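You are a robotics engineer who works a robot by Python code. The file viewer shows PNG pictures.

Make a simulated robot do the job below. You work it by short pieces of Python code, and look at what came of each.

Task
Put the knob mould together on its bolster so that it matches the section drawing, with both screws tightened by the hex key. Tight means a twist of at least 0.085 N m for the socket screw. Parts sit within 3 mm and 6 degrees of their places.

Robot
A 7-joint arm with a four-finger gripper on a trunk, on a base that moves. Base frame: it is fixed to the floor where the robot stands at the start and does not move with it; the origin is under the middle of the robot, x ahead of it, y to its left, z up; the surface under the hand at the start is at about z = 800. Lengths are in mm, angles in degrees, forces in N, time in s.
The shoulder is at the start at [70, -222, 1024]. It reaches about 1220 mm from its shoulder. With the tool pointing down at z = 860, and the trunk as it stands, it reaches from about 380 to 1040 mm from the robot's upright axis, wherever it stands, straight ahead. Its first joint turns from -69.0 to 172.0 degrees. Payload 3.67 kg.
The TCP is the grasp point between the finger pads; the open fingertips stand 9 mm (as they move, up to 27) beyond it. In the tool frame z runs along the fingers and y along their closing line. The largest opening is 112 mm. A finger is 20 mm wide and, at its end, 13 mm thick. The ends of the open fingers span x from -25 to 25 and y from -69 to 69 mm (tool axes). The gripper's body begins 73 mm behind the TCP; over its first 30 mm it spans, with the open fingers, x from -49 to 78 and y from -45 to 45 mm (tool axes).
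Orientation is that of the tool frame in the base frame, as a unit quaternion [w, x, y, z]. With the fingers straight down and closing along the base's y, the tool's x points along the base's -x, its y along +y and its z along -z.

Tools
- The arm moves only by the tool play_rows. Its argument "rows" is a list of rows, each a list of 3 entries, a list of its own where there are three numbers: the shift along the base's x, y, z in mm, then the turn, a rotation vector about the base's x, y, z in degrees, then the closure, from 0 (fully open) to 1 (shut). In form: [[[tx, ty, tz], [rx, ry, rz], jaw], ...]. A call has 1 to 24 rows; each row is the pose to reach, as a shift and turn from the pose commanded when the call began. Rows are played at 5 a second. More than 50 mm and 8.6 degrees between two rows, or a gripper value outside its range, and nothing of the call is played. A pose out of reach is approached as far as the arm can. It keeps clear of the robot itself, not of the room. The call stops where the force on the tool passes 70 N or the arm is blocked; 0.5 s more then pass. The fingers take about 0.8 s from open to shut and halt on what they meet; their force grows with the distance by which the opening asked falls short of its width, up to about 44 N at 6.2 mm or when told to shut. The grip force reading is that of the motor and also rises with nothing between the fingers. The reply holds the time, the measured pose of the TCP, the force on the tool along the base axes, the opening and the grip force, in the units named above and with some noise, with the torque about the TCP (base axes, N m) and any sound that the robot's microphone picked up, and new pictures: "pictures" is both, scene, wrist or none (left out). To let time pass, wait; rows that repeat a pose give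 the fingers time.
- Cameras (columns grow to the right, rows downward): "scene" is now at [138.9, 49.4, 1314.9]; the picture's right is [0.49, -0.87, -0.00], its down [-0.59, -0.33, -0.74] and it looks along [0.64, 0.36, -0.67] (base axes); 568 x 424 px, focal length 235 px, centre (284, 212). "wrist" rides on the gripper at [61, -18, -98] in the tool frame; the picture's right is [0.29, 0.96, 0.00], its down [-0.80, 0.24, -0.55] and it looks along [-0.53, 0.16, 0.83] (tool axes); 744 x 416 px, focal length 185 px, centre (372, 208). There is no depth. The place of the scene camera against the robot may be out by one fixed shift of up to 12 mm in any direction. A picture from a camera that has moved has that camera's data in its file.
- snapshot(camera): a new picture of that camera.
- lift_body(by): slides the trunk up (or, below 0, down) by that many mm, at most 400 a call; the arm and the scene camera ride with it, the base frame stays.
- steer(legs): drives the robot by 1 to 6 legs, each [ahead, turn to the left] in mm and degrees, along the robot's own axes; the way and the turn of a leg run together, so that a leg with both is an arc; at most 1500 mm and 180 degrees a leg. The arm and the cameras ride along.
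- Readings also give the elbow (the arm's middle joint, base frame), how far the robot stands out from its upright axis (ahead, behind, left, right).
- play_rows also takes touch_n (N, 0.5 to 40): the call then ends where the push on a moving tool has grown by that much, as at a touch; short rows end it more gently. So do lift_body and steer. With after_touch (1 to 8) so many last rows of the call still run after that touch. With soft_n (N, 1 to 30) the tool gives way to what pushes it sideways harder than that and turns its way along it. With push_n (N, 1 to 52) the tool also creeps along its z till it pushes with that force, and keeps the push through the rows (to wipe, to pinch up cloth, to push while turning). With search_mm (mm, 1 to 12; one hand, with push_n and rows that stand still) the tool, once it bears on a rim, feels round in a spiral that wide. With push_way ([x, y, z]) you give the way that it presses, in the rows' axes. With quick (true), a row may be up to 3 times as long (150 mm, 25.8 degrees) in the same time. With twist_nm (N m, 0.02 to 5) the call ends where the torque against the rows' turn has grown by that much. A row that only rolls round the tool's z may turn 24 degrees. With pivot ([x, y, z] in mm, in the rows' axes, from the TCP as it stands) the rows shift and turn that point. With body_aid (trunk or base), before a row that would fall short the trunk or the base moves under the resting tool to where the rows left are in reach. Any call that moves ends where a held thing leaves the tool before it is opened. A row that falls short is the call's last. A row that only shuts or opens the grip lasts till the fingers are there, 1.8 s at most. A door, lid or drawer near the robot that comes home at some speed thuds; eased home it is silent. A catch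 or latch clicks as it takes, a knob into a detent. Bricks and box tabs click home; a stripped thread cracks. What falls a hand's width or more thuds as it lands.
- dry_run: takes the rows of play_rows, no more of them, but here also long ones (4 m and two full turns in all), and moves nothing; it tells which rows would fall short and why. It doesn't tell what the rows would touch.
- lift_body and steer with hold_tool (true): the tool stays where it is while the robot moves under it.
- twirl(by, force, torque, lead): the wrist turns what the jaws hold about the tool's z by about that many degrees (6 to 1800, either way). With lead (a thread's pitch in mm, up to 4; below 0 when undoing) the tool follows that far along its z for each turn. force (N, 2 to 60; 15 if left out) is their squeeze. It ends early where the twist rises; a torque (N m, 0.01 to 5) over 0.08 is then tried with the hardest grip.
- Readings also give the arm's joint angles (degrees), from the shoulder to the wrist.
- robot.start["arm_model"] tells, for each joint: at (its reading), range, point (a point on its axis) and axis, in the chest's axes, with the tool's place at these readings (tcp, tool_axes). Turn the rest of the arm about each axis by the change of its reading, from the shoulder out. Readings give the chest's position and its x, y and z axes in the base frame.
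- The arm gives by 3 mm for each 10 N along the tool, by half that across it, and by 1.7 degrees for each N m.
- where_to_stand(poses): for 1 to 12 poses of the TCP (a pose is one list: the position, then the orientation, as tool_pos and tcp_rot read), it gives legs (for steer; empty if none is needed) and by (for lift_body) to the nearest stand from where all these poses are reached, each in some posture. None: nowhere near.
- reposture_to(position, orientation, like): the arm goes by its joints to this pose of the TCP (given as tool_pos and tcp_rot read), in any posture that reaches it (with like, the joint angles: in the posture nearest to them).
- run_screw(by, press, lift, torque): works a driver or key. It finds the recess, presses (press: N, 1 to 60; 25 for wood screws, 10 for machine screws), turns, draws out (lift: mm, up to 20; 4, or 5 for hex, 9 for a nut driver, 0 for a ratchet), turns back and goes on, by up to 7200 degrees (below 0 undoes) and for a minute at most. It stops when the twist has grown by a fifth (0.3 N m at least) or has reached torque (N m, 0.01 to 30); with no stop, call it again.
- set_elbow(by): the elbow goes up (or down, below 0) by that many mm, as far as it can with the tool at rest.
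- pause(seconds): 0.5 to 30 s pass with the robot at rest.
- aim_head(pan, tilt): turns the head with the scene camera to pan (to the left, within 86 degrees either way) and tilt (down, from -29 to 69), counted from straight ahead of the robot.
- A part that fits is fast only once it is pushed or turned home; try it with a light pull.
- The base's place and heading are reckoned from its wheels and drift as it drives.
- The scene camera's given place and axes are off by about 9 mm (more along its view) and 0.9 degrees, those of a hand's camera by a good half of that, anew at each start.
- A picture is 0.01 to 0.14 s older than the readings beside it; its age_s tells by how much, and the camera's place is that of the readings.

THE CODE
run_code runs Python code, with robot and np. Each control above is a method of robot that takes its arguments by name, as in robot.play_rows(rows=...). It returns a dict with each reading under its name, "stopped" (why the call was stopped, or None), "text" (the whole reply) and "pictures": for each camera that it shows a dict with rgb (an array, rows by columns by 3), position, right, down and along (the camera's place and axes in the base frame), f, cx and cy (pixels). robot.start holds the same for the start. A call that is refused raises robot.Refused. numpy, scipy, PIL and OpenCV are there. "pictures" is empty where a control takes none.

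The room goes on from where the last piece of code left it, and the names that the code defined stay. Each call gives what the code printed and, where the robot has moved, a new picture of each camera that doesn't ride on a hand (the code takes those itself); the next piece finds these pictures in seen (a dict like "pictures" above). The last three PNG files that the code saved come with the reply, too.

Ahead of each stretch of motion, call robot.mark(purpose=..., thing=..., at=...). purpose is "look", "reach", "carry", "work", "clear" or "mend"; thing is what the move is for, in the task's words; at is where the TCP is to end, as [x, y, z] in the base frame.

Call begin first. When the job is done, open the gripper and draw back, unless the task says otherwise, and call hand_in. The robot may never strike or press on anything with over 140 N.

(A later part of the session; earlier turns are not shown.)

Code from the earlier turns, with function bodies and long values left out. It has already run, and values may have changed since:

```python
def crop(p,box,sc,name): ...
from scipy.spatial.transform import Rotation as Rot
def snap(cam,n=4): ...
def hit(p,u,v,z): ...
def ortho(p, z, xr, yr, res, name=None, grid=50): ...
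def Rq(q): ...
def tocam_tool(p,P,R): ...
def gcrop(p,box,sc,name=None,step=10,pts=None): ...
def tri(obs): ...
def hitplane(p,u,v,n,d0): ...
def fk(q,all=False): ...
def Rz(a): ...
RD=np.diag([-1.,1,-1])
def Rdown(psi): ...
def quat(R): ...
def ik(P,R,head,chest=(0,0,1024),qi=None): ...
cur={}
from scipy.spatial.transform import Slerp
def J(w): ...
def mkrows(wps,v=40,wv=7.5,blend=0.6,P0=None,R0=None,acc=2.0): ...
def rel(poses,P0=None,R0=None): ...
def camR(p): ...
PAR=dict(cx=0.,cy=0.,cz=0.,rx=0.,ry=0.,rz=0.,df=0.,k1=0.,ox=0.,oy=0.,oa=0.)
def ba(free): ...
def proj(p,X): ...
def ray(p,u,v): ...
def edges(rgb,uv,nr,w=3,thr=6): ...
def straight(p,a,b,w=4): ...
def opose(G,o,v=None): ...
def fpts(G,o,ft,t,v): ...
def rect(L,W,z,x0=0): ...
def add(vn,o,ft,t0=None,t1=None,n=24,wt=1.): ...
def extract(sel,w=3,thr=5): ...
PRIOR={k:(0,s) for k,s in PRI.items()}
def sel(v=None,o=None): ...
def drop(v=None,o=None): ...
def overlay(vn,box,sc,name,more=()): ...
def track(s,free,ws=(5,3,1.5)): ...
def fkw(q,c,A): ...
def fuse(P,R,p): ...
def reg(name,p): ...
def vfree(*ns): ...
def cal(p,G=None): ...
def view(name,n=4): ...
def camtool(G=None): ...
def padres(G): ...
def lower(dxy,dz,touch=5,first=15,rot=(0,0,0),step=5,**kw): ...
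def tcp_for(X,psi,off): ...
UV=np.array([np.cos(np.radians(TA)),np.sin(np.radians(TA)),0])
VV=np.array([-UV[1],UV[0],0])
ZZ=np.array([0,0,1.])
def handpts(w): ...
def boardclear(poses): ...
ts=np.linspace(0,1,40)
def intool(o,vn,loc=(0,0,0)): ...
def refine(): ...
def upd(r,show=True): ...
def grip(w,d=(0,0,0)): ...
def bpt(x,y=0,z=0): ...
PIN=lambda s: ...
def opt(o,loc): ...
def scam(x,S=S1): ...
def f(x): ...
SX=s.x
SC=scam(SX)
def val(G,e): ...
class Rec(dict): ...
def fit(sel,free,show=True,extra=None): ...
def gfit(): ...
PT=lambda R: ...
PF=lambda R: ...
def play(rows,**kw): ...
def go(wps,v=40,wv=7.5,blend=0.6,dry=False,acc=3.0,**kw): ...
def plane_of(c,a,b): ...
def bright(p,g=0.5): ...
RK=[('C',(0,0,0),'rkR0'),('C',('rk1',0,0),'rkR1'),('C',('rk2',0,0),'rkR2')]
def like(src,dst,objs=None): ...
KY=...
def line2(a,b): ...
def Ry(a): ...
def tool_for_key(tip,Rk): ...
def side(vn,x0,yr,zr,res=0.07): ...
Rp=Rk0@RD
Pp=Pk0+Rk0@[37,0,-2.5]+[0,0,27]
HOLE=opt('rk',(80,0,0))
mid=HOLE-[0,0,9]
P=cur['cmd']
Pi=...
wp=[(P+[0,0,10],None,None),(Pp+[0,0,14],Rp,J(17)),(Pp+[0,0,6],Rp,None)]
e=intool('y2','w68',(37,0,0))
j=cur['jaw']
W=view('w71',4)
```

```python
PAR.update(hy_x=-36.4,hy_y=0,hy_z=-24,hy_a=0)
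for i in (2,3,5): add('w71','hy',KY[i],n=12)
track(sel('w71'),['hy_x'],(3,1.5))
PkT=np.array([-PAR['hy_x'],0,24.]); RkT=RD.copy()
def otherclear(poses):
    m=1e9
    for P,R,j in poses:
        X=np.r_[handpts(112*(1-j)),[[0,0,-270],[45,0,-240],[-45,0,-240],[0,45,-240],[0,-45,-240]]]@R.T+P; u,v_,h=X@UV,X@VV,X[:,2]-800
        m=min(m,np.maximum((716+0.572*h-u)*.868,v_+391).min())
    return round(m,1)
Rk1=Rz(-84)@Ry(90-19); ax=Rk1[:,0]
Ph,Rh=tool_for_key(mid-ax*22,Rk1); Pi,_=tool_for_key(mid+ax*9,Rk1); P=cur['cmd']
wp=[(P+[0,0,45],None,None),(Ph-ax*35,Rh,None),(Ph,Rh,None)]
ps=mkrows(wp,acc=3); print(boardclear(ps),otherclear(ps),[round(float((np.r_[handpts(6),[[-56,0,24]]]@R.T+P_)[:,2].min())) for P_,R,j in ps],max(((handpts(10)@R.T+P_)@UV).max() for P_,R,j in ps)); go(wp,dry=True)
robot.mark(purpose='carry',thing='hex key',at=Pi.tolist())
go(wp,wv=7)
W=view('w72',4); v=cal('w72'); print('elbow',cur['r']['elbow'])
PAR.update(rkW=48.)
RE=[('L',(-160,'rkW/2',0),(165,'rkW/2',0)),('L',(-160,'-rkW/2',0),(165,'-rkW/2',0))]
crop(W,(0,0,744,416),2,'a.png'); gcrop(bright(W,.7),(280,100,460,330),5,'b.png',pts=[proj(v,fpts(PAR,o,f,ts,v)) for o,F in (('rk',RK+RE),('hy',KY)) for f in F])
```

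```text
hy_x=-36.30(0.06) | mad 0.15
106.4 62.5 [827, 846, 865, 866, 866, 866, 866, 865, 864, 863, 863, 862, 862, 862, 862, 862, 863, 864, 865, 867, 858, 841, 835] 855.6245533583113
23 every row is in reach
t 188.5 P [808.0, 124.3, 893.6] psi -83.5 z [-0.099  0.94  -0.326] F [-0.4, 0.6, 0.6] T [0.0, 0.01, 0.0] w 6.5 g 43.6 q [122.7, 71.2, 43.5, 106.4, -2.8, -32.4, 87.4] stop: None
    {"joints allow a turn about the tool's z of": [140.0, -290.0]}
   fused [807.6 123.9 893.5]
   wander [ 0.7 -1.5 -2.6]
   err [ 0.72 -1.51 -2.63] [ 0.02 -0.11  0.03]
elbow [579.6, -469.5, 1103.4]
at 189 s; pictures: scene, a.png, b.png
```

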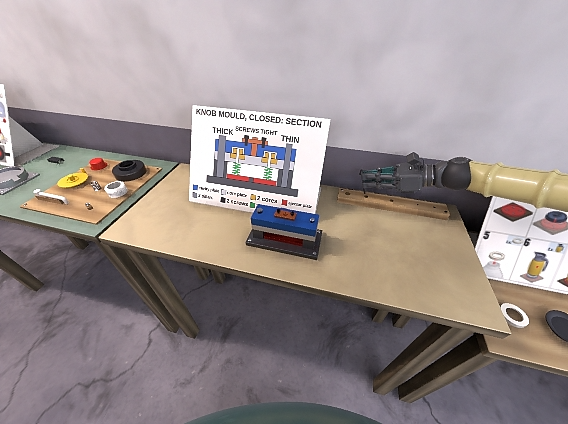

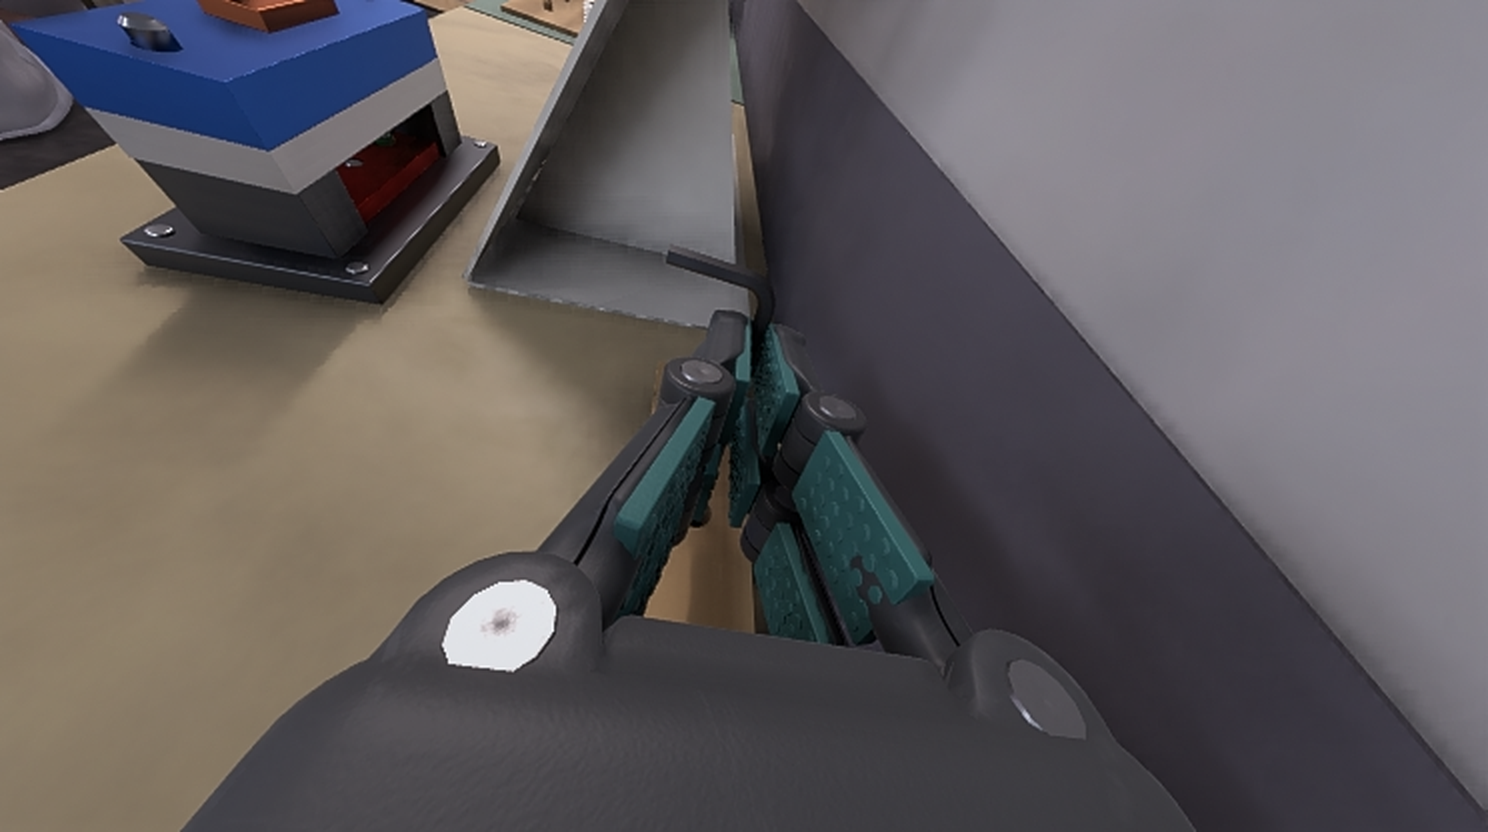

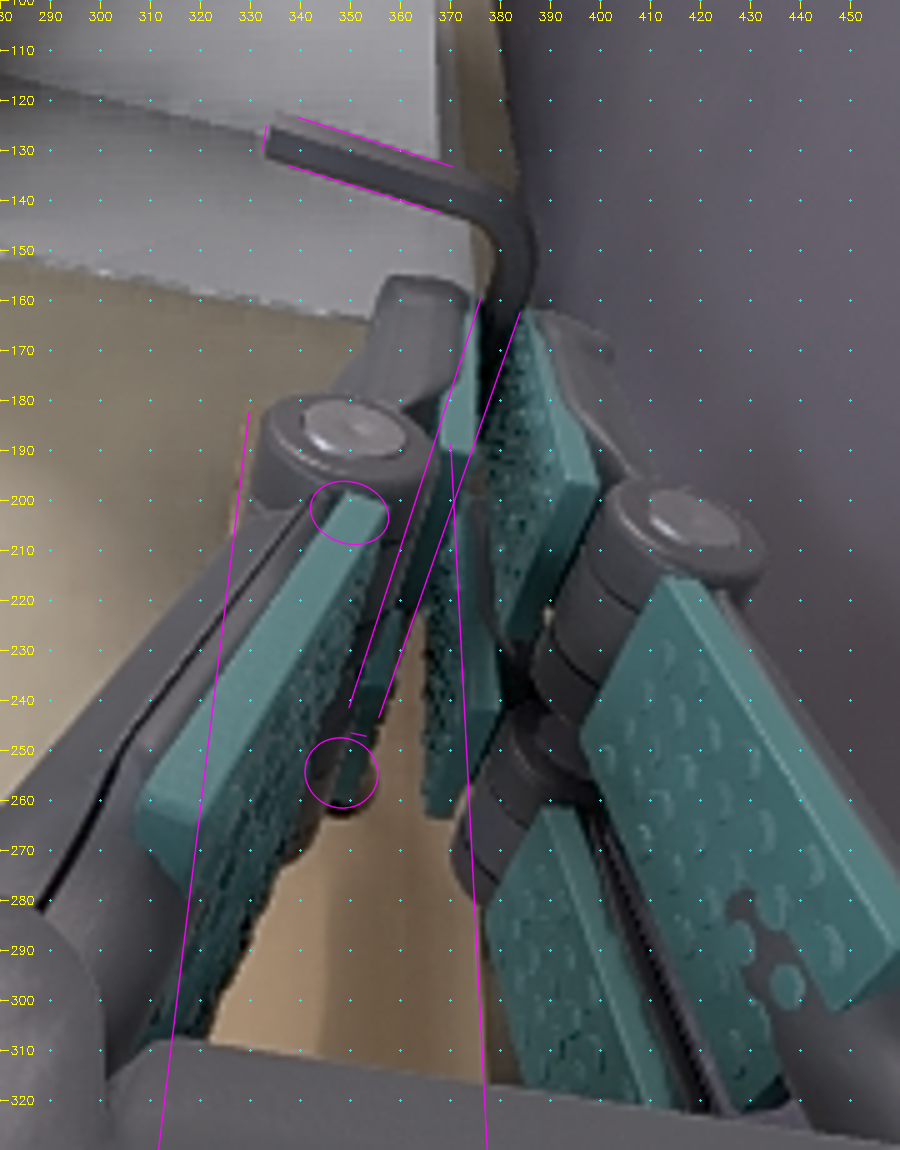

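```python
d=Pi-(cur['cmd']+0.5*cur['wander']); lat=d-ax*(d@ax); L=d@ax; print(L,lat)
rows=[[(lat*min(1,k/2)+ax*L*k/8).tolist(),[0,0,0],1.0] for k in range(1,9)]
r=play(rows,touch_n=2.5)
W=view('w73',4); v=cal('w73'); R_,t_=opose(PAR,'hy',v); print('tip rel hole',t_+R_@[92,0,0]-HOLE)
gcrop(bright(W,.7),(280,100,460,330),4,'b.png',pts=[proj(v,fpts(PAR,o,f,ts,v)) for o,F in (('rk',RK),('hy',KY)) for f in F])
```

```text
29.347956297164934 [-0.33838591  0.29789375 -0.11419034]
t 190.5 P [808.0, 115.1, 865.8] psi -83.4 z [-0.098  0.94  -0.327] F [1.2, -2.0, -0.2] T [-0.05, -0.05, 0.03] w 6.5 g 43.8 q [118.4, 72.2, 45.6, 105.9, -2.9, -32.4, 84.9] stop: None
    {"joints allow a turn about the tool's z of": [140.0, -280.0]}
   fused [807.2 115.5 865.4]
   wander [-0.4 -0.7 -2.8]
tip rel hole [ -0.23516785  -2.98332169 -18.99691524]
at 191 s; pictures: scene, b.png
```

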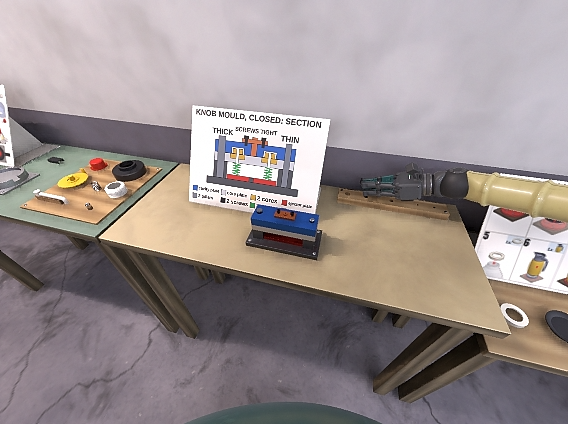

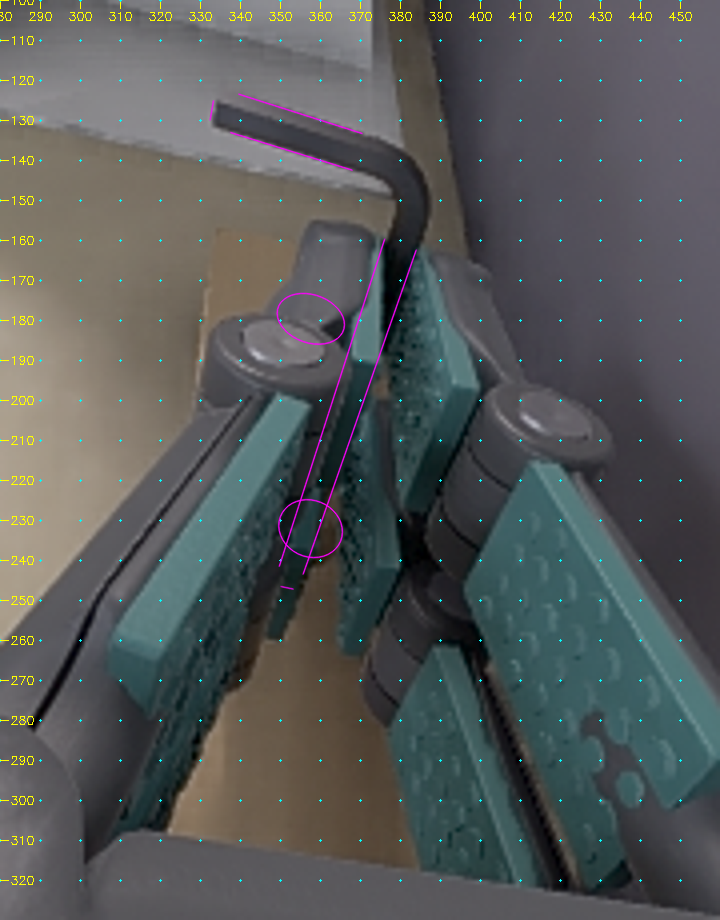

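```python
KEEP=dict(Pi=cur['P'].copy(),Rh=cur['R'].copy(),Pp=Pp.copy(),Rp=Rp.copy())
robot.mark(purpose='clear',thing='hex key',at=(cur['P']-cur['R'][:,2]*25).tolist())
r=play([[[0,0,0],[0,0,0],J(16)],[(-cur['R'][:,2]*3).tolist(),[0,0,0],J(34)]])
W=view('w74',6); v=cal('w74')
gcrop(bright(W,.7),(290,100,440,280),6,'b.png',pts=[proj(v,fpts(PAR,'rk',f,ts,v)) for f in RK])
S=scam(SX,snap('scene',8)); gcrop(S,(330,155,400,215),14,'a.png')
```

```text
t 191.6 P [808.7, 113.0, 868.0] psi -83.8 z [-0.096  0.941 -0.325] F [0.5, -1.1, -0.6] T [0.03, -0.03, -0.01] w 33.9 g 0.1 q [118.9, 72.4, 45.3, 106.0, -3.2, -32.8, 85.3] stop: None
    {"joints allow a turn about the tool's z of": [140.0, -280.0]}
   fused [808.4 113.  868.4]
   wander [ 0.5 -0.3 -0.6]
at 192 s; pictures: scene, b.png, a.png
```

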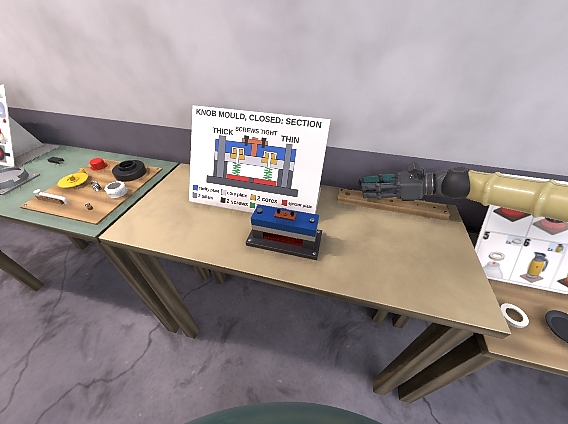

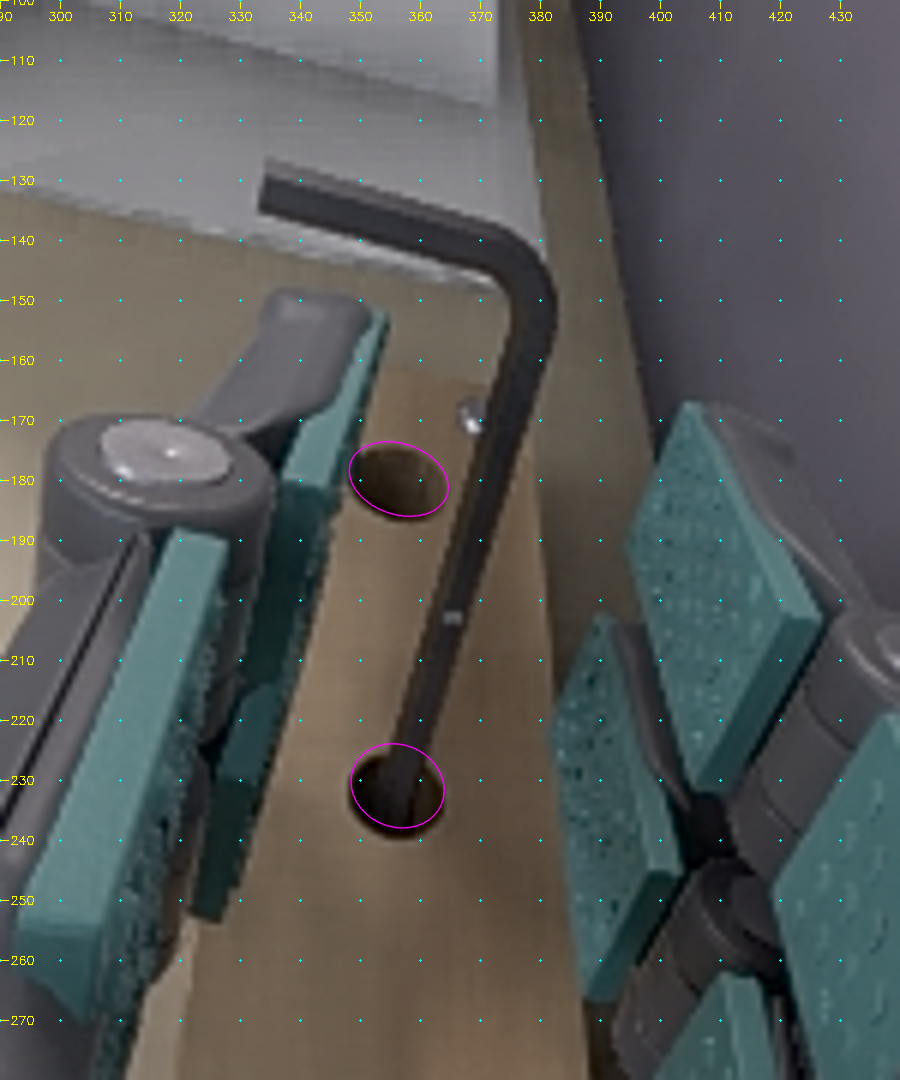

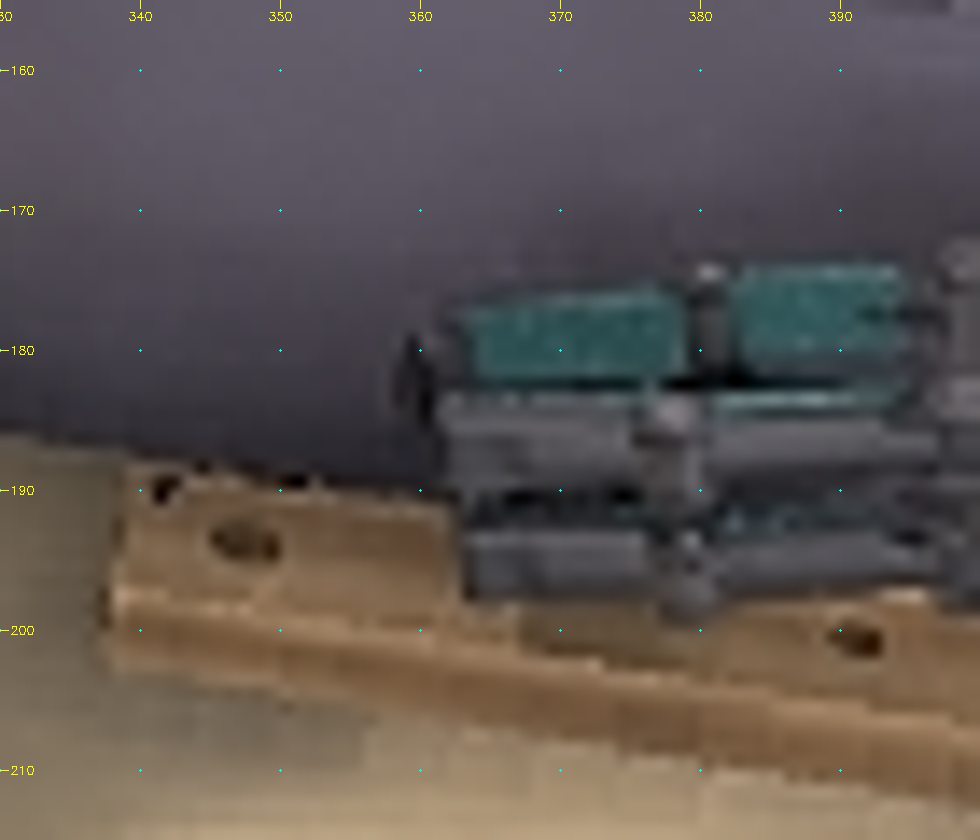

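```python
BASE={}
def opose(G,o,v=None):
    if o in BASE: R=BASE[o]@Rot.from_rotvec(np.radians([G[o+'_p'],G[o+'_q'],G[o+'_a']])).as_matrix()
    else:
        R=Rz(G[o+'_a'])
        if o+'_p' in G: R=Rot.from_rotvec(np.radians([G[o+'_p'],G[o+'_q'],0])).as_matrix()@R
    t=np.array([G[o+'_x'],G[o+'_y'],G[o+'_z']])
    if o.startswith('h'): M=v['R']@RD; return M@R,v['P']+M@t
    return R,t+[0,0,G['tz']]
def six(o): return [o+'_'+k for k in 'xyzpqa']
def setobj(o,R,t): BASE[o]=R; PAR.update(zip(six(o),[*(np.array(t)-(0 if o[0]=='h' else np.array([0,0,PAR['tz']]))),0.,0.,0.]))
add('w74','rk',RK[1],.1,.9); add('w74','rk',RK[2]); track(sel('w74'),vfree('w74'),(3,1.5))
Rk=Rz(-83)@Ry(90-21.5); setobj('y3',Rk,HOLE+[0.4,-3.8,-19]-Rk[:,0]*92)
for i in (2,3,5): add('w74','y3',KY[i],n=12)
for i in (0,1): add('w74','y3',KY[i],0.02,.72)
def inhole(G,o='y3'):
    R,t=opose(G,o); tip=t+R[:,0]*92-HOLE; rim=tip-R[:,0]*tip[2]/R[2,0]
    return np.array([(tip[2]+19)/.6,(np.linalg.norm(tip[:2])-3.9)/.4,(np.linalg.norm(rim[:2])-3.7)/.4,*((tip[:2]+rim[:2])/2)])
for w in (5,3,1.5): extract(sel(o='y3'),w); fit(sel(o='y3'),six('y3'),extra=inhole,show=w<2)
Rk,Pk=opose(PAR,'y3'); print(Rk.round(3),Pk,inhole(PAR))
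overlay('w74',(290,100,440,280),5,'b.png')
def grasp_from_behind(Rk,Pk,off=(9,0,5)):
    R=np.stack([-Rk[:,1],np.cross(Rk[:,0],-Rk[:,1]),Rk[:,0]],1); return Pk-R@np.array(off,float),R
Pg,Rg=grasp_from_behind(Rk,Pk); wr=Pg-Rg[:,2]*222; print('wrist',wr@UV,wr@VV,wr[2],boardclear([(Pg,Rg,J(26))]),boardclear([(Pg-Rg[:,2]*35,Rg,J(26))]),((handpts(26)@Rg.T+Pg)@UV).max())
print('board top',line2(plane_of(cal('w0'),(540,296.5),(742,301)),plane_of(cal('w1'),(2.5,258.5),(190,307))), hitplane(SC,330.5,119,VV,77.5)@UV,hitplane(SC,330.5,119,VV,77.5)[2])
```

```text
vw74_x=-0.32(0.13) vw74_y=1.30(0.32) vw74_z=0.26(0.39) | mad 0.16
y3_x=802.77(0.15) y3_y=156.56(0.71) y3_z=88.58(0.59) y3_p=-11.04(2.26) y3_q=-3.18(0.62) y3_a=0.13(0.16) | mad 0.11
[[ 0.058  0.953  0.299]
 [-0.413  0.295 -0.862]
 [-0.909 -0.073  0.411]] [802.76677009 156.55638018 888.73888994] [ 0.42963414  1.20773498  1.36694113  0.36037782 -0.01811589]
wrist 835.4448265022088 54.41161267250803 1094.3957265759432 -11.5 -26.0 887.0574708028369
board top (np.float64(815.7731389756088), np.float64(1065.1817177059484)) 804.2772274735588 1066.2018090302236
at 192 s; pictures: b.png
```

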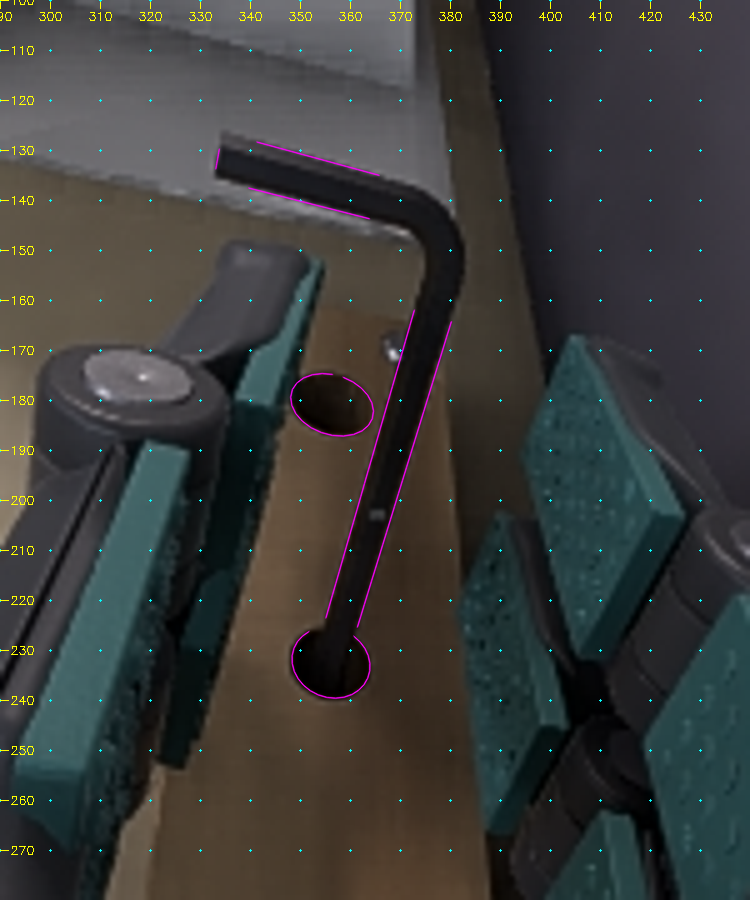

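```python
def regrasp_plan(Rk,Pk,azx=187,lean=10,off=(9,0,5)):
    tip=Pk+Rk[:,0]*92; ex=Rz(azx)[:,0]; ey=np.cross(-ZZ,ex); up=-Rk[:,0]
    a=up@ex; b=np.sin(np.radians(lean)); up2=a*ex+b*ey+np.sqrt(1-a*a-b*b)*ZZ
    z=-up2; x=ex-z*(ex@z); x/=np.linalg.norm(x); R=np.stack([x,np.cross(z,x),z],1)
    Pf=tip+up2*92-R@np.array(off,float); sh=(Pk+Rk[:,0]*10-Pf)@R[:,1]
    return Pf+R[:,1]*sh,Pf,R
Pc,Pf,Rg=regrasp_plan(Rk,Pk); print(Pc,Pf,Rg.T@(Pk-Pc),Rg.T@(Pk+Rk[:,0]*22-Pc))
P=cur['cmd']; Rh_=cur['R']
wp=[(P-Rh_[:,2]*22+Rh_[:,0]*12,None,None),(Pc-Rg[:,2]*62-VV*22-UV*12,Slerp([0,1],Rot.from_matrix([Rh_,Rg]))(0.5).as_matrix(),None),(Pc-Rg[:,2]*55-UV*5,Rg,None),(Pc-Rg[:,2]*33-UV*2,Rg,None)]
ps=mkrows(wp,P0=P,acc=3)
def keyclear(ps,Rk,Pk):
    K=np.r_[np.c_[np.linspace(0,72,15),np.zeros((15,2))],np.c_[np.zeros(8),-np.linspace(0,34,8),np.zeros(8)]]@Rk.T+Pk; out=[]
    for P_,R,j in ps:
        w=112*(1-j); L=(K-P_)@R; d=np.maximum(np.maximum(abs(L[:,0])-25,abs(abs(L[:,1])-w/2-6.5)-6.5),L[:,2]-27); out.append(round(float(d.min())-3))
    return out
print(boardclear(ps),otherclear(ps),[round(((handpts(30)@R.T+P_)@UV).max()) for P_,R,j in ps+[(Pc,Rg,0),(Pf,Rg,0)]],keyclear(ps,Rk,Pk)); go(wp,dry=True)
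```

```text
[811.79450449 156.56592072 897.11345072] [814.28285038 136.29996979 900.71382849] [9.02279884 2.52843247 7.98933526] [ 9.01734695 -3.03411896 29.27449422]
34.8 42.1 [849, 848, 851, 860, 875, 889, 901, 911, 919, 924, 927, 927, 924, 919, 912, 902, 891, 881, 880, 881, 882, 880] [3, 16, 18, 18, 18, 19, 20, 23, 27, 33, 34, 34, 34, 35, 34, 34, 34, 28, 15, 11]
20 every row is in reach
at 192 s; pictures: scene
```

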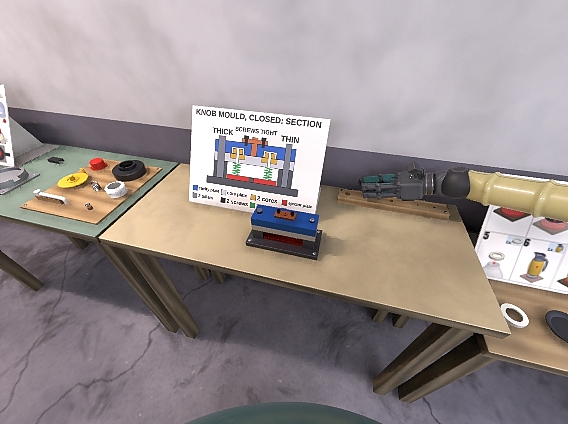

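```python
def Rtilt(az,t,psi): return Rot.from_rotvec(np.radians(t)*np.cross(-ZZ,Rz(az)[:,0])).as_matrix()@Rdown(psi)
for azx,lean in ((187,10),(180,8),(174,8),(180,4)):
    Pc,Pf,Rg=regrasp_plan(Rk,Pk,azx,lean); X=np.array([(-49,y,z) for z in (-73,-110,-200) for y in (0,45)])@Rg.T+Pc; print(azx,lean,(X@UV).round())
Pc,Pf,Rg=regrasp_plan(Rk,Pk,178,8)
wp=[(P-Rh_[:,2]*22+Rh_[:,0]*12,None,None),(Pc-Rg[:,2]*62-VV*22-UV*18,Rtilt(75,35,-48),None),(Pc-Rg[:,2]*55-UV*6,Rg,None),(Pc-Rg[:,2]*33,Rg,None)]
ps=mkrows(wp,P0=P,acc=3)
print(boardclear(ps),otherclear(ps),[round(((handpts(30)@R.T+P_)@UV).max()) for P_,R,j in ps+[(Pc,Rg,0),(Pf,Rg,0)]],keyclear(ps,Rk,Pk)); go(wp,dry=True)
```

```text
187 10 [875. 881. 876. 881. 877. 882.]
180 8 [871. 882. 870. 881. 868. 879.]
174 8 [867. 882. 865. 880. 861. 876.]
180 4 [869. 880. 868. 879. 864. 875.]
42.3 42.8 [849, 848, 847, 848, 850, 852, 852, 851, 850, 848, 852, 859, 864, 868, 872, 874, 875, 875, 875, 879, 881, 882, 876] [3, 15, 17, 15, 14, 14, 16, 18, 22, 26, 28, 30, 30, 31, 32, 32, 32, 31, 27, 14, 9]
21 every row is in reach
at 192 s; pictures: scene
```

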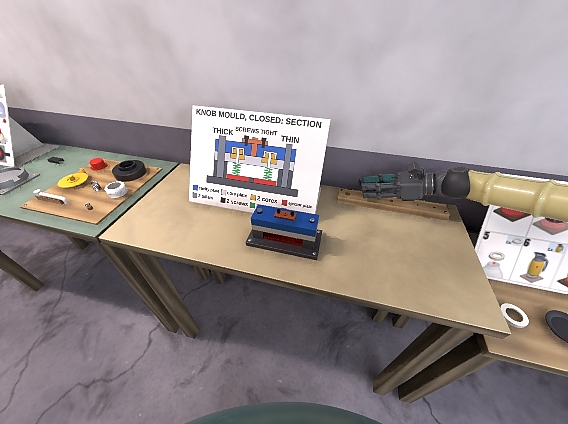

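```python
Pc,Pf,Rg=regrasp_plan(Rk,Pk,182,8)
wp=[(P-Rh_[:,2]*22+Rh_[:,0]*12,None,None),(Pc-Rg[:,2]*58-VV*22-UV*18,Rtilt(75,35,-45),None),(Pc-Rg[:,2]*50-UV*9,Rg,None),(Pc-Rg[:,2]*33-UV*5,Rg,None)]
robot.mark(purpose='reach',thing='hex key',at=Pc.tolist())
go(wp)
W=view('w75',6); v=cal('w75'); print('elbow',cur['r']['elbow'])
crop(W,(0,0,744,416),2,'a.png'); gcrop(bright(W,.7),(300,100,450,220),7,'b.png',pts=[proj(v,fpts(PAR,o,f,ts,v)) for o,F in (('rk',RK),('y3',KY)) for f in F])
S=scam(SX,snap('scene',8)); gcrop(S,(320,80,430,215),7,'c.png',pts=[proj(S,(cur['R']@x+cur['P'])[None]) for x in handpts(34)[27:]])
```

```text
t 196.3 P [806.0, 159.3, 928.9] psi 2.3 z [ 0.05  -0.143 -0.988] F [-0.6, 0.2, 0.5] T [-0.01, 0.0, -0.01] w 33.9 g 0.1 q [139.2, 30.4, 29.0, 97.3, -54.0, -68.4, 65.1] stop: None
    {"joints allow a turn about the tool's z of": [160.0, -240.0]}
   fused [806.  159.1 929. ]
   wander [ 0.9  0.4 -1.8]
   err [ 0.87  0.4  -1.83] [-0.23 -0.2  -0.12]
elbow [583.2, -194.9, 1350.2]
at 196 s; pictures: scene, a.png, b.png, c.png
```

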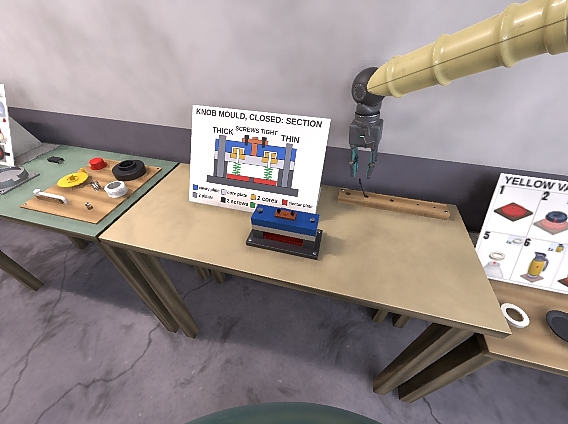

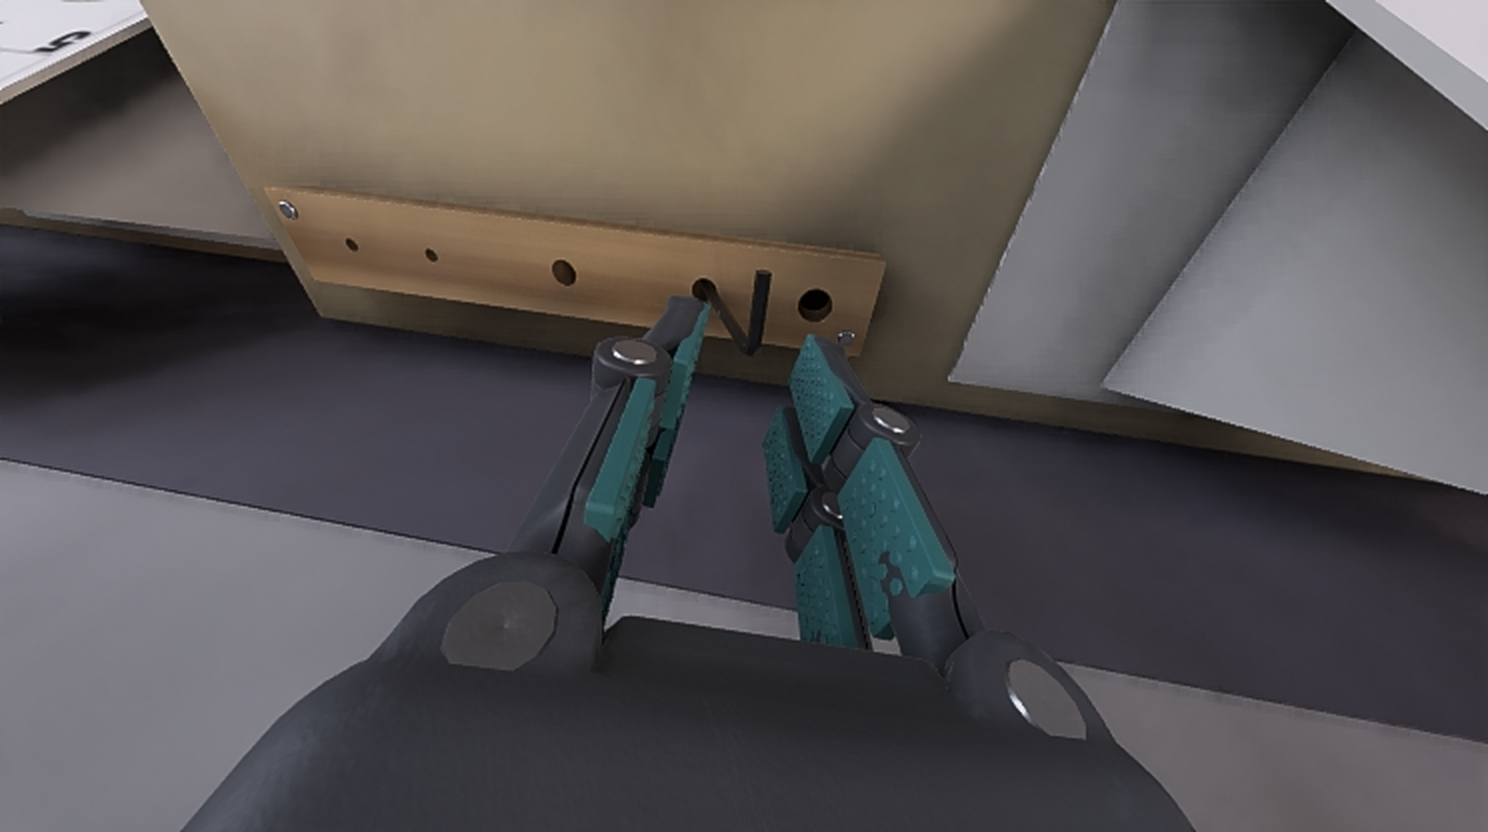

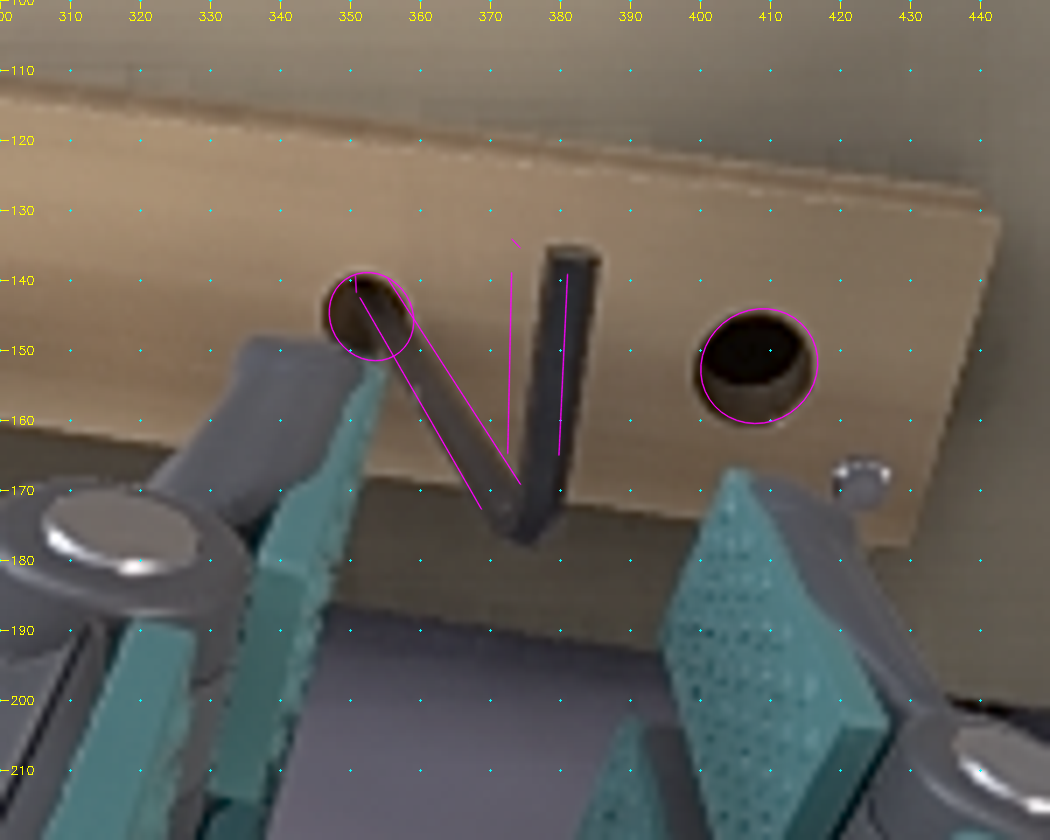

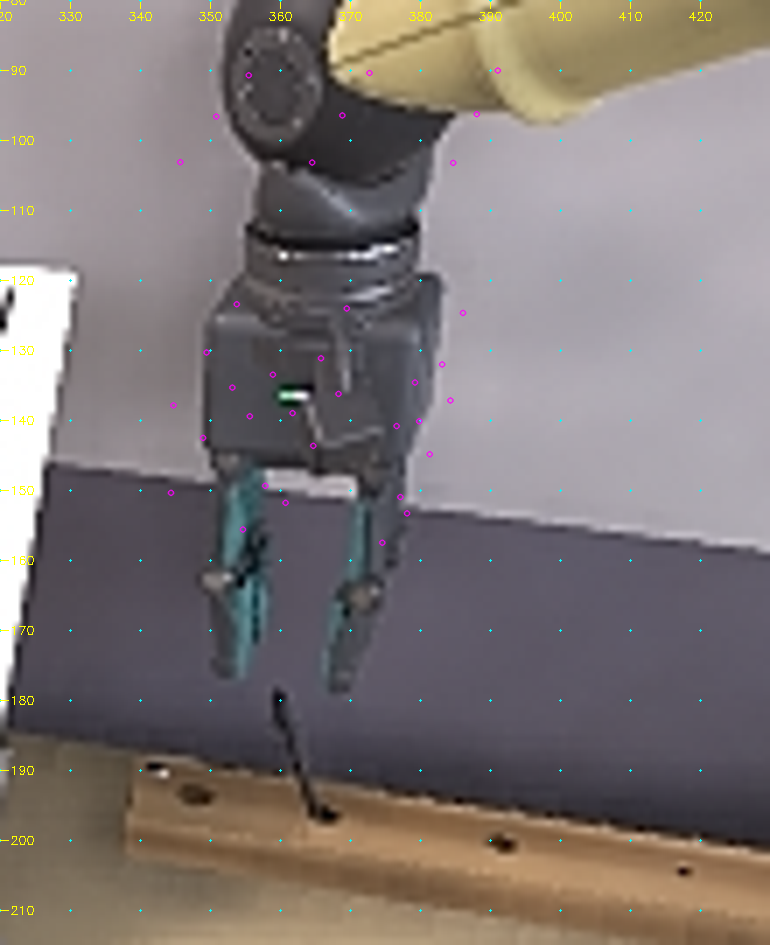

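```python
for i in (0,2): add('w75','rk',RK[i])
track(sel('w75'),vfree('w75'),(3,1.5))
PAR['y3_p']=-4
for i in (2,3): add('w75','y3',KY[i],n=16)
for i in (0,1): add('w75','y3',KY[i],0.05,.6)
for w in (4,3,1.5): extract(sel(o='y3'),w); fit(sel(o='y3'),six('y3'),extra=inhole,show=w<2)
Rk,Pk=opose(PAR,'y3'); print(Rk.round(3),Pk,inhole(PAR))
overlay('w75',(330,120,430,200),8,'b.png')
a=plane_of(cal('w72'),(800/2,3/2),(1480/2,805/2)); b=plane_of(cal('w75'),(0,459/2),(1487/2,742/2)); print('wainscot top',line2(a,b),line2(plane_of(cal('w18'),(350/2,0),(461/2,562/2)),b))
for azx,lean in ((194,6),(188,6),(182,8),(182,3)):
    Pc,Pf,Rg=regrasp_plan(Rk,Pk,azx,lean); X=np.array([(-49,y,z) for z in (-73,-150) for y in (-45,0,45)])@Rg.T+Pc; print(azx,lean,(X@UV).round())
```

```text
vw75_x=-0.69(0.20) vw75_y=0.50(0.20) vw75_z=-0.04(0.31) | mad 0.11
y3_x=802.88(0.09) y3_y=157.45(0.16) y3_z=87.64(0.11) y3_p=-5.21(0.50) y3_q=-4.12(0.24) y3_a=0.13(0.13) | mad 0.11
[[ 0.058  0.978  0.199]
 [-0.428  0.205 -0.88 ]
 [-0.902 -0.034  0.431]] [802.88034191 157.45061162 887.79555774] [-0.05052822  2.523223    1.36886443  0.43714481 -0.27585991]
wainscot top (np.float64(886.9096793499656), np.float64(947.7704509355459)) (np.float64(884.8619911922755), np.float64(948.9276473654137))
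194 6 [879. 879. 879. 883. 882. 882.]
188 6 [871. 876. 880. 872. 877. 881.]
182 8 [863. 872. 882. 862. 871. 881.]
182 3 [862. 871. 880. 859. 868. 878.]
at 196 s; pictures: b.png
```

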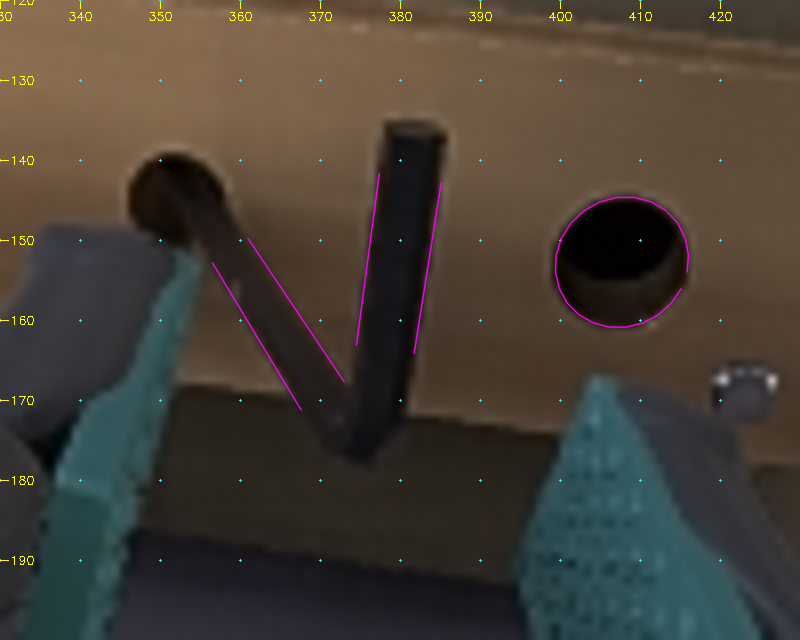

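```python
Pc,Pf,Rg=regrasp_plan(Rk,Pk,187,6,off=(9,0,3))
corr=-np.array([PAR['vw75_x'],PAR['vw75_y'],0])*0.6; Pc=Pc+corr; Pf=Pf+corr
r=go([(Pc-Rg[:,2]*22,Rg,None),(Pc,Rg,J(26))],v=6,acc=1,touch_n=4)
W=view('w76',4); add('w76','rk',RK[0]); add('w76','y3',KY[2],n=16); add('w76','y3',KY[3],n=16); add('w76','y3',KY[0],.05,.3); add('w76','y3',KY[1],.05,.3)
track(sel('w76'),vfree('w76'),(3,1.5)); e=intool('y3','w76'); print(e,intool('y3','w76',(92,0,0)),intool('y3','w76',(0,-33,0)))
overlay('w76',(320,120,430,220),8,'b.png')
```

```text
t 198.4 P [813.4, 155.7, 894.8] psi 7.4 z [ 0.016 -0.101 -0.995] F [0.5, -0.5, 0.6] T [0.02, -0.01, -0.01] w 26.7 g 0.1 q [135.8, 32.8, 30.3, 96.7, -54.9, -66.6, 59.4] stop: None
    {"joints allow a turn about the tool's z of": [170.0, -240.0]}
   fused [813.8 156.1 894.9]
   wander [ 1.3  0.3 -1.6]
   err [ 1.32  0.3  -1.55] [0.18 0.07 0.24]
vw76_x=-0.78(0.14) vw76_y=0.49(0.07) vw76_z=-0.06(0.28) | mad 0.09
[10.01  2.85  6.78] [ 10.11 -28.27  93.36] [42.88  0.12  5.76]
at 198 s; pictures: scene, b.png
```

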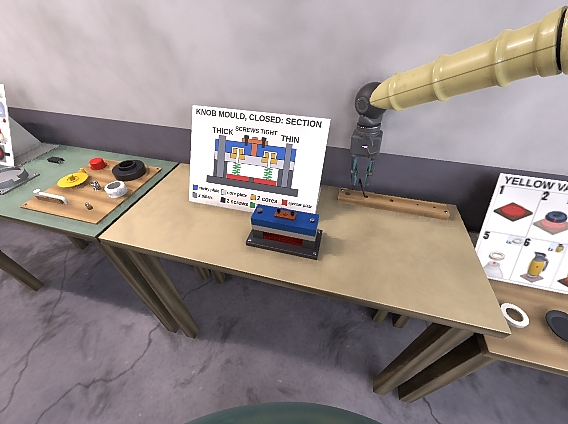

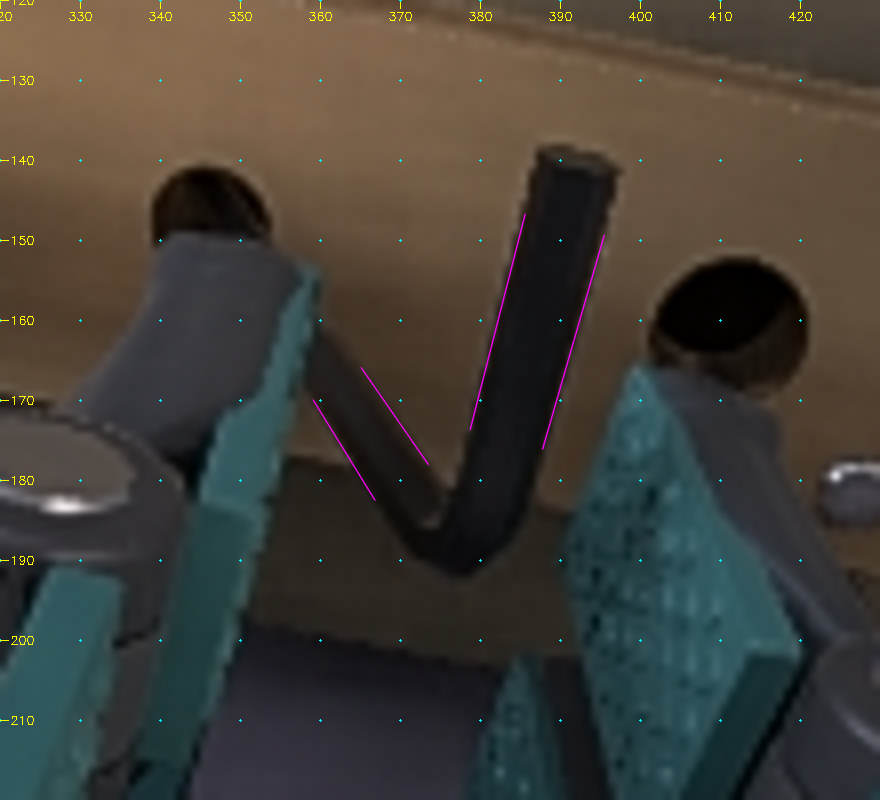

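```python
D=cur['R']@np.array([0.5,-27,-2])
rows=[[(D*f).tolist(),[0,0,0],J(w)] for f,w in ((.1,20),(.35,17),(.65,14),(.9,12),(1,0),(1,0))]
r=play(rows[:5])
W=view('w77',8); add('w77','rk',RK[0]); add('w77','rk',RK[2]); track(sel('w77'),vfree('w77'),(3,1.5))
RkH=RD@np.array([[0,-1,0],[0,0,-1],[1,0,0.]]); print(np.linalg.det(RkH))
setobj('hz',RkH,RD@np.array([9.5,0,3.4])); v=cal('w77')
gcrop(bright(W,.7),(340,110,420,200),10,'b.png',pts=[proj(v,fpts(PAR,o,f,ts,v)) for o,F in (('rk',RK),('hz',KY)) for f in F]); gcrop(bright(W,.6),(340,110,420,200),10,'a.png')
```

```text
t 199.7 P [815.1, 128.6, 900.0] psi 7.4 z [ 0.016 -0.099 -0.995] F [-0.9, 0.1, 0.0] T [0.01, -0.01, -0.02] w 5.3 g 42.2 q [137.8, 34.9, 28.6, 98.1, -55.4, -66.7, 58.1] stop: None
    {"joints allow a turn about the tool's z of": [170.0, -240.0]}
   fused [816.  129.4 900.3]
   wander [ 0.5  0.  -0.8]
vw77_x=0.03(0.16) vw77_y=0.23(0.17) vw77_z=-0.24(0.24) | mad 0.10
1.0
at 200 s; pictures: scene, b.png, a.png
```

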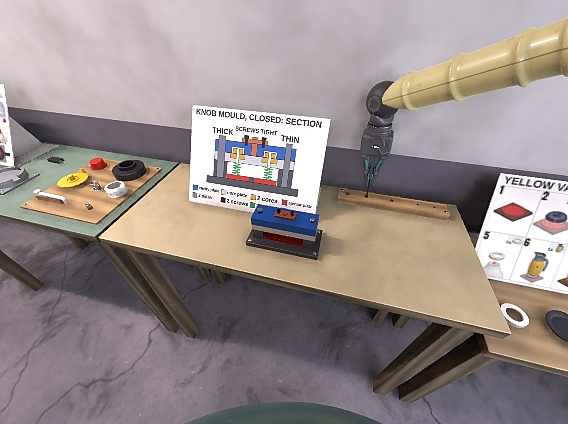

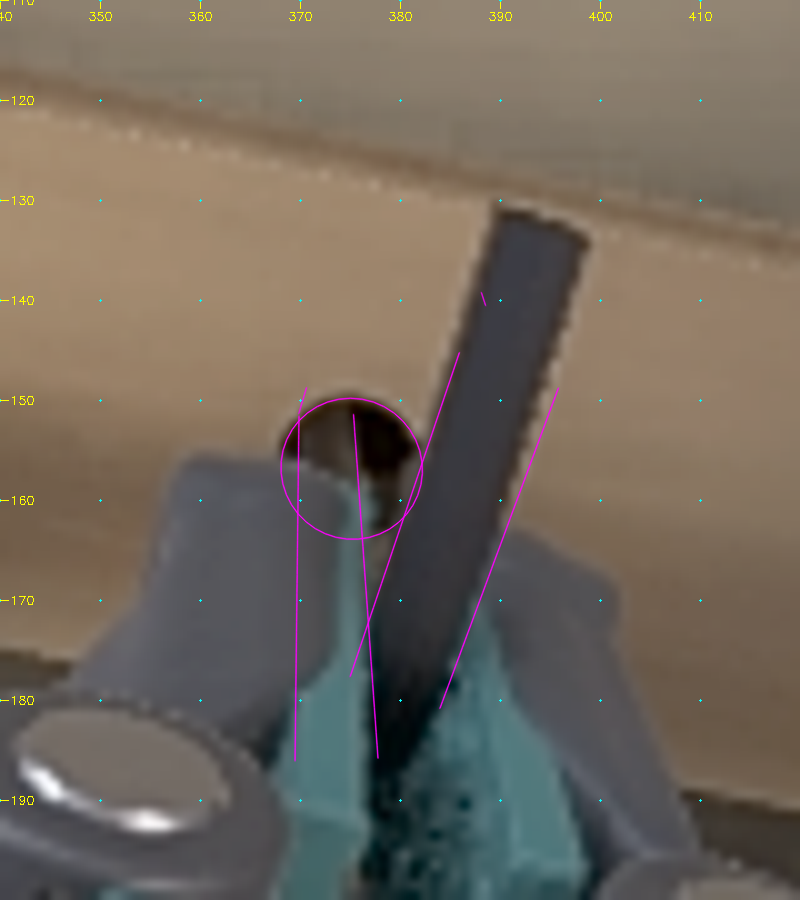

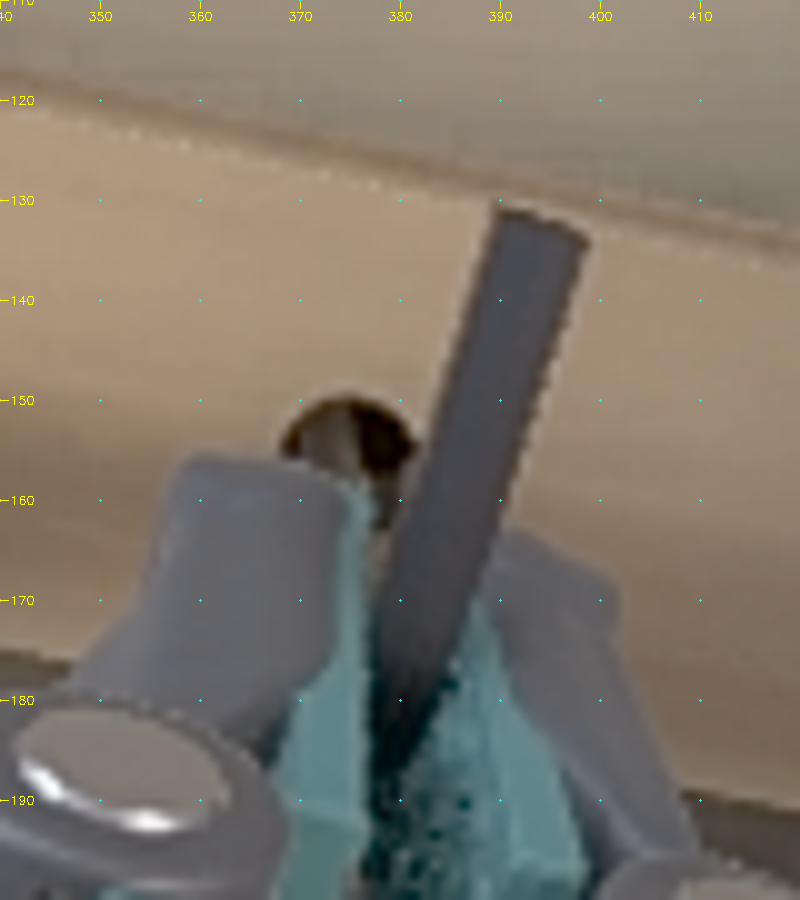

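```python
KE=[('L',(-2.9,'-yS',-1.2),(-2.9,'-yS',1.2)),('L',(2.2,'-yS',-1.2),(2.2,'-yS',1.2)),('L',('yL',-2.5,-1.0),('yL',-2.5,1.0))]
KS=[(f[0],f[1],f[2],2.6,f[4]) for f in KY[:4]]
PAR['hz_x']=-13.5; PAR['hz_a']=2.3
add('w77','hz',KE[1],n=8); add('w77','hz',KS[2],.3,.95); add('w77','hz',KS[3],.3,.95); add('w77','hz',KS[0],.72,.85,8); add('w77','hz',KS[1],.72,.85,8)
PRIOR.update(hz_y=(0,.2),hz_z=(-3.4,1),hz_a=(2.3,1.5))
track(sel('w77','hz'),['hz_x','hz_y','hz_z','hz_a'],(3,1.5)); TIP=intool('hz','w77',(92,0,0)); print(intool('hz','w77'),TIP)
KEEP.update(Pf=cur['P'].copy(),Rg=cur['R'].copy())
P=cur['cmd']; SC1=opt('v2',(18,0,41.6)); tgt=tcp_for(SC1+[0,-0.6,9],170,TIP)
wp=[(P-Rg[:,2]*45-UV*2,None,None),(P-UV*70+[0,0,110],15,None),(tgt+[0,0,28],170,None),(tgt,170,None)]
ps=mkrows(wp,P0=P,acc=3,wv=8.3); print(len(ps),boardclear(ps),[round(((handpts(6)@R.T+P_)@UV).max()) for P_,R,j in ps[:8]],[(P_+R@TIP-HOLE).round().tolist() for P_,R,j in ps[:4]])
```

```text
hz_x=-13.58(0.14) hz_y=-0.24(0.13) hz_z=-4.00(0.67) hz_a=1.98(0.38) | mad 0.15
[13.58 -0.24  4.  ] [10.41 -0.24 95.94]
26 55.4 [878, 877, 864, 833, 806, 799, 794, 788] [[-1.0, -4.0, -12.0], [-2.0, -2.0, 7.0], [-14.0, -3.0, 36.0], [-41.0, -8.0, 64.0]]
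at 200 s; pictures: none, as the robot has not moved
```

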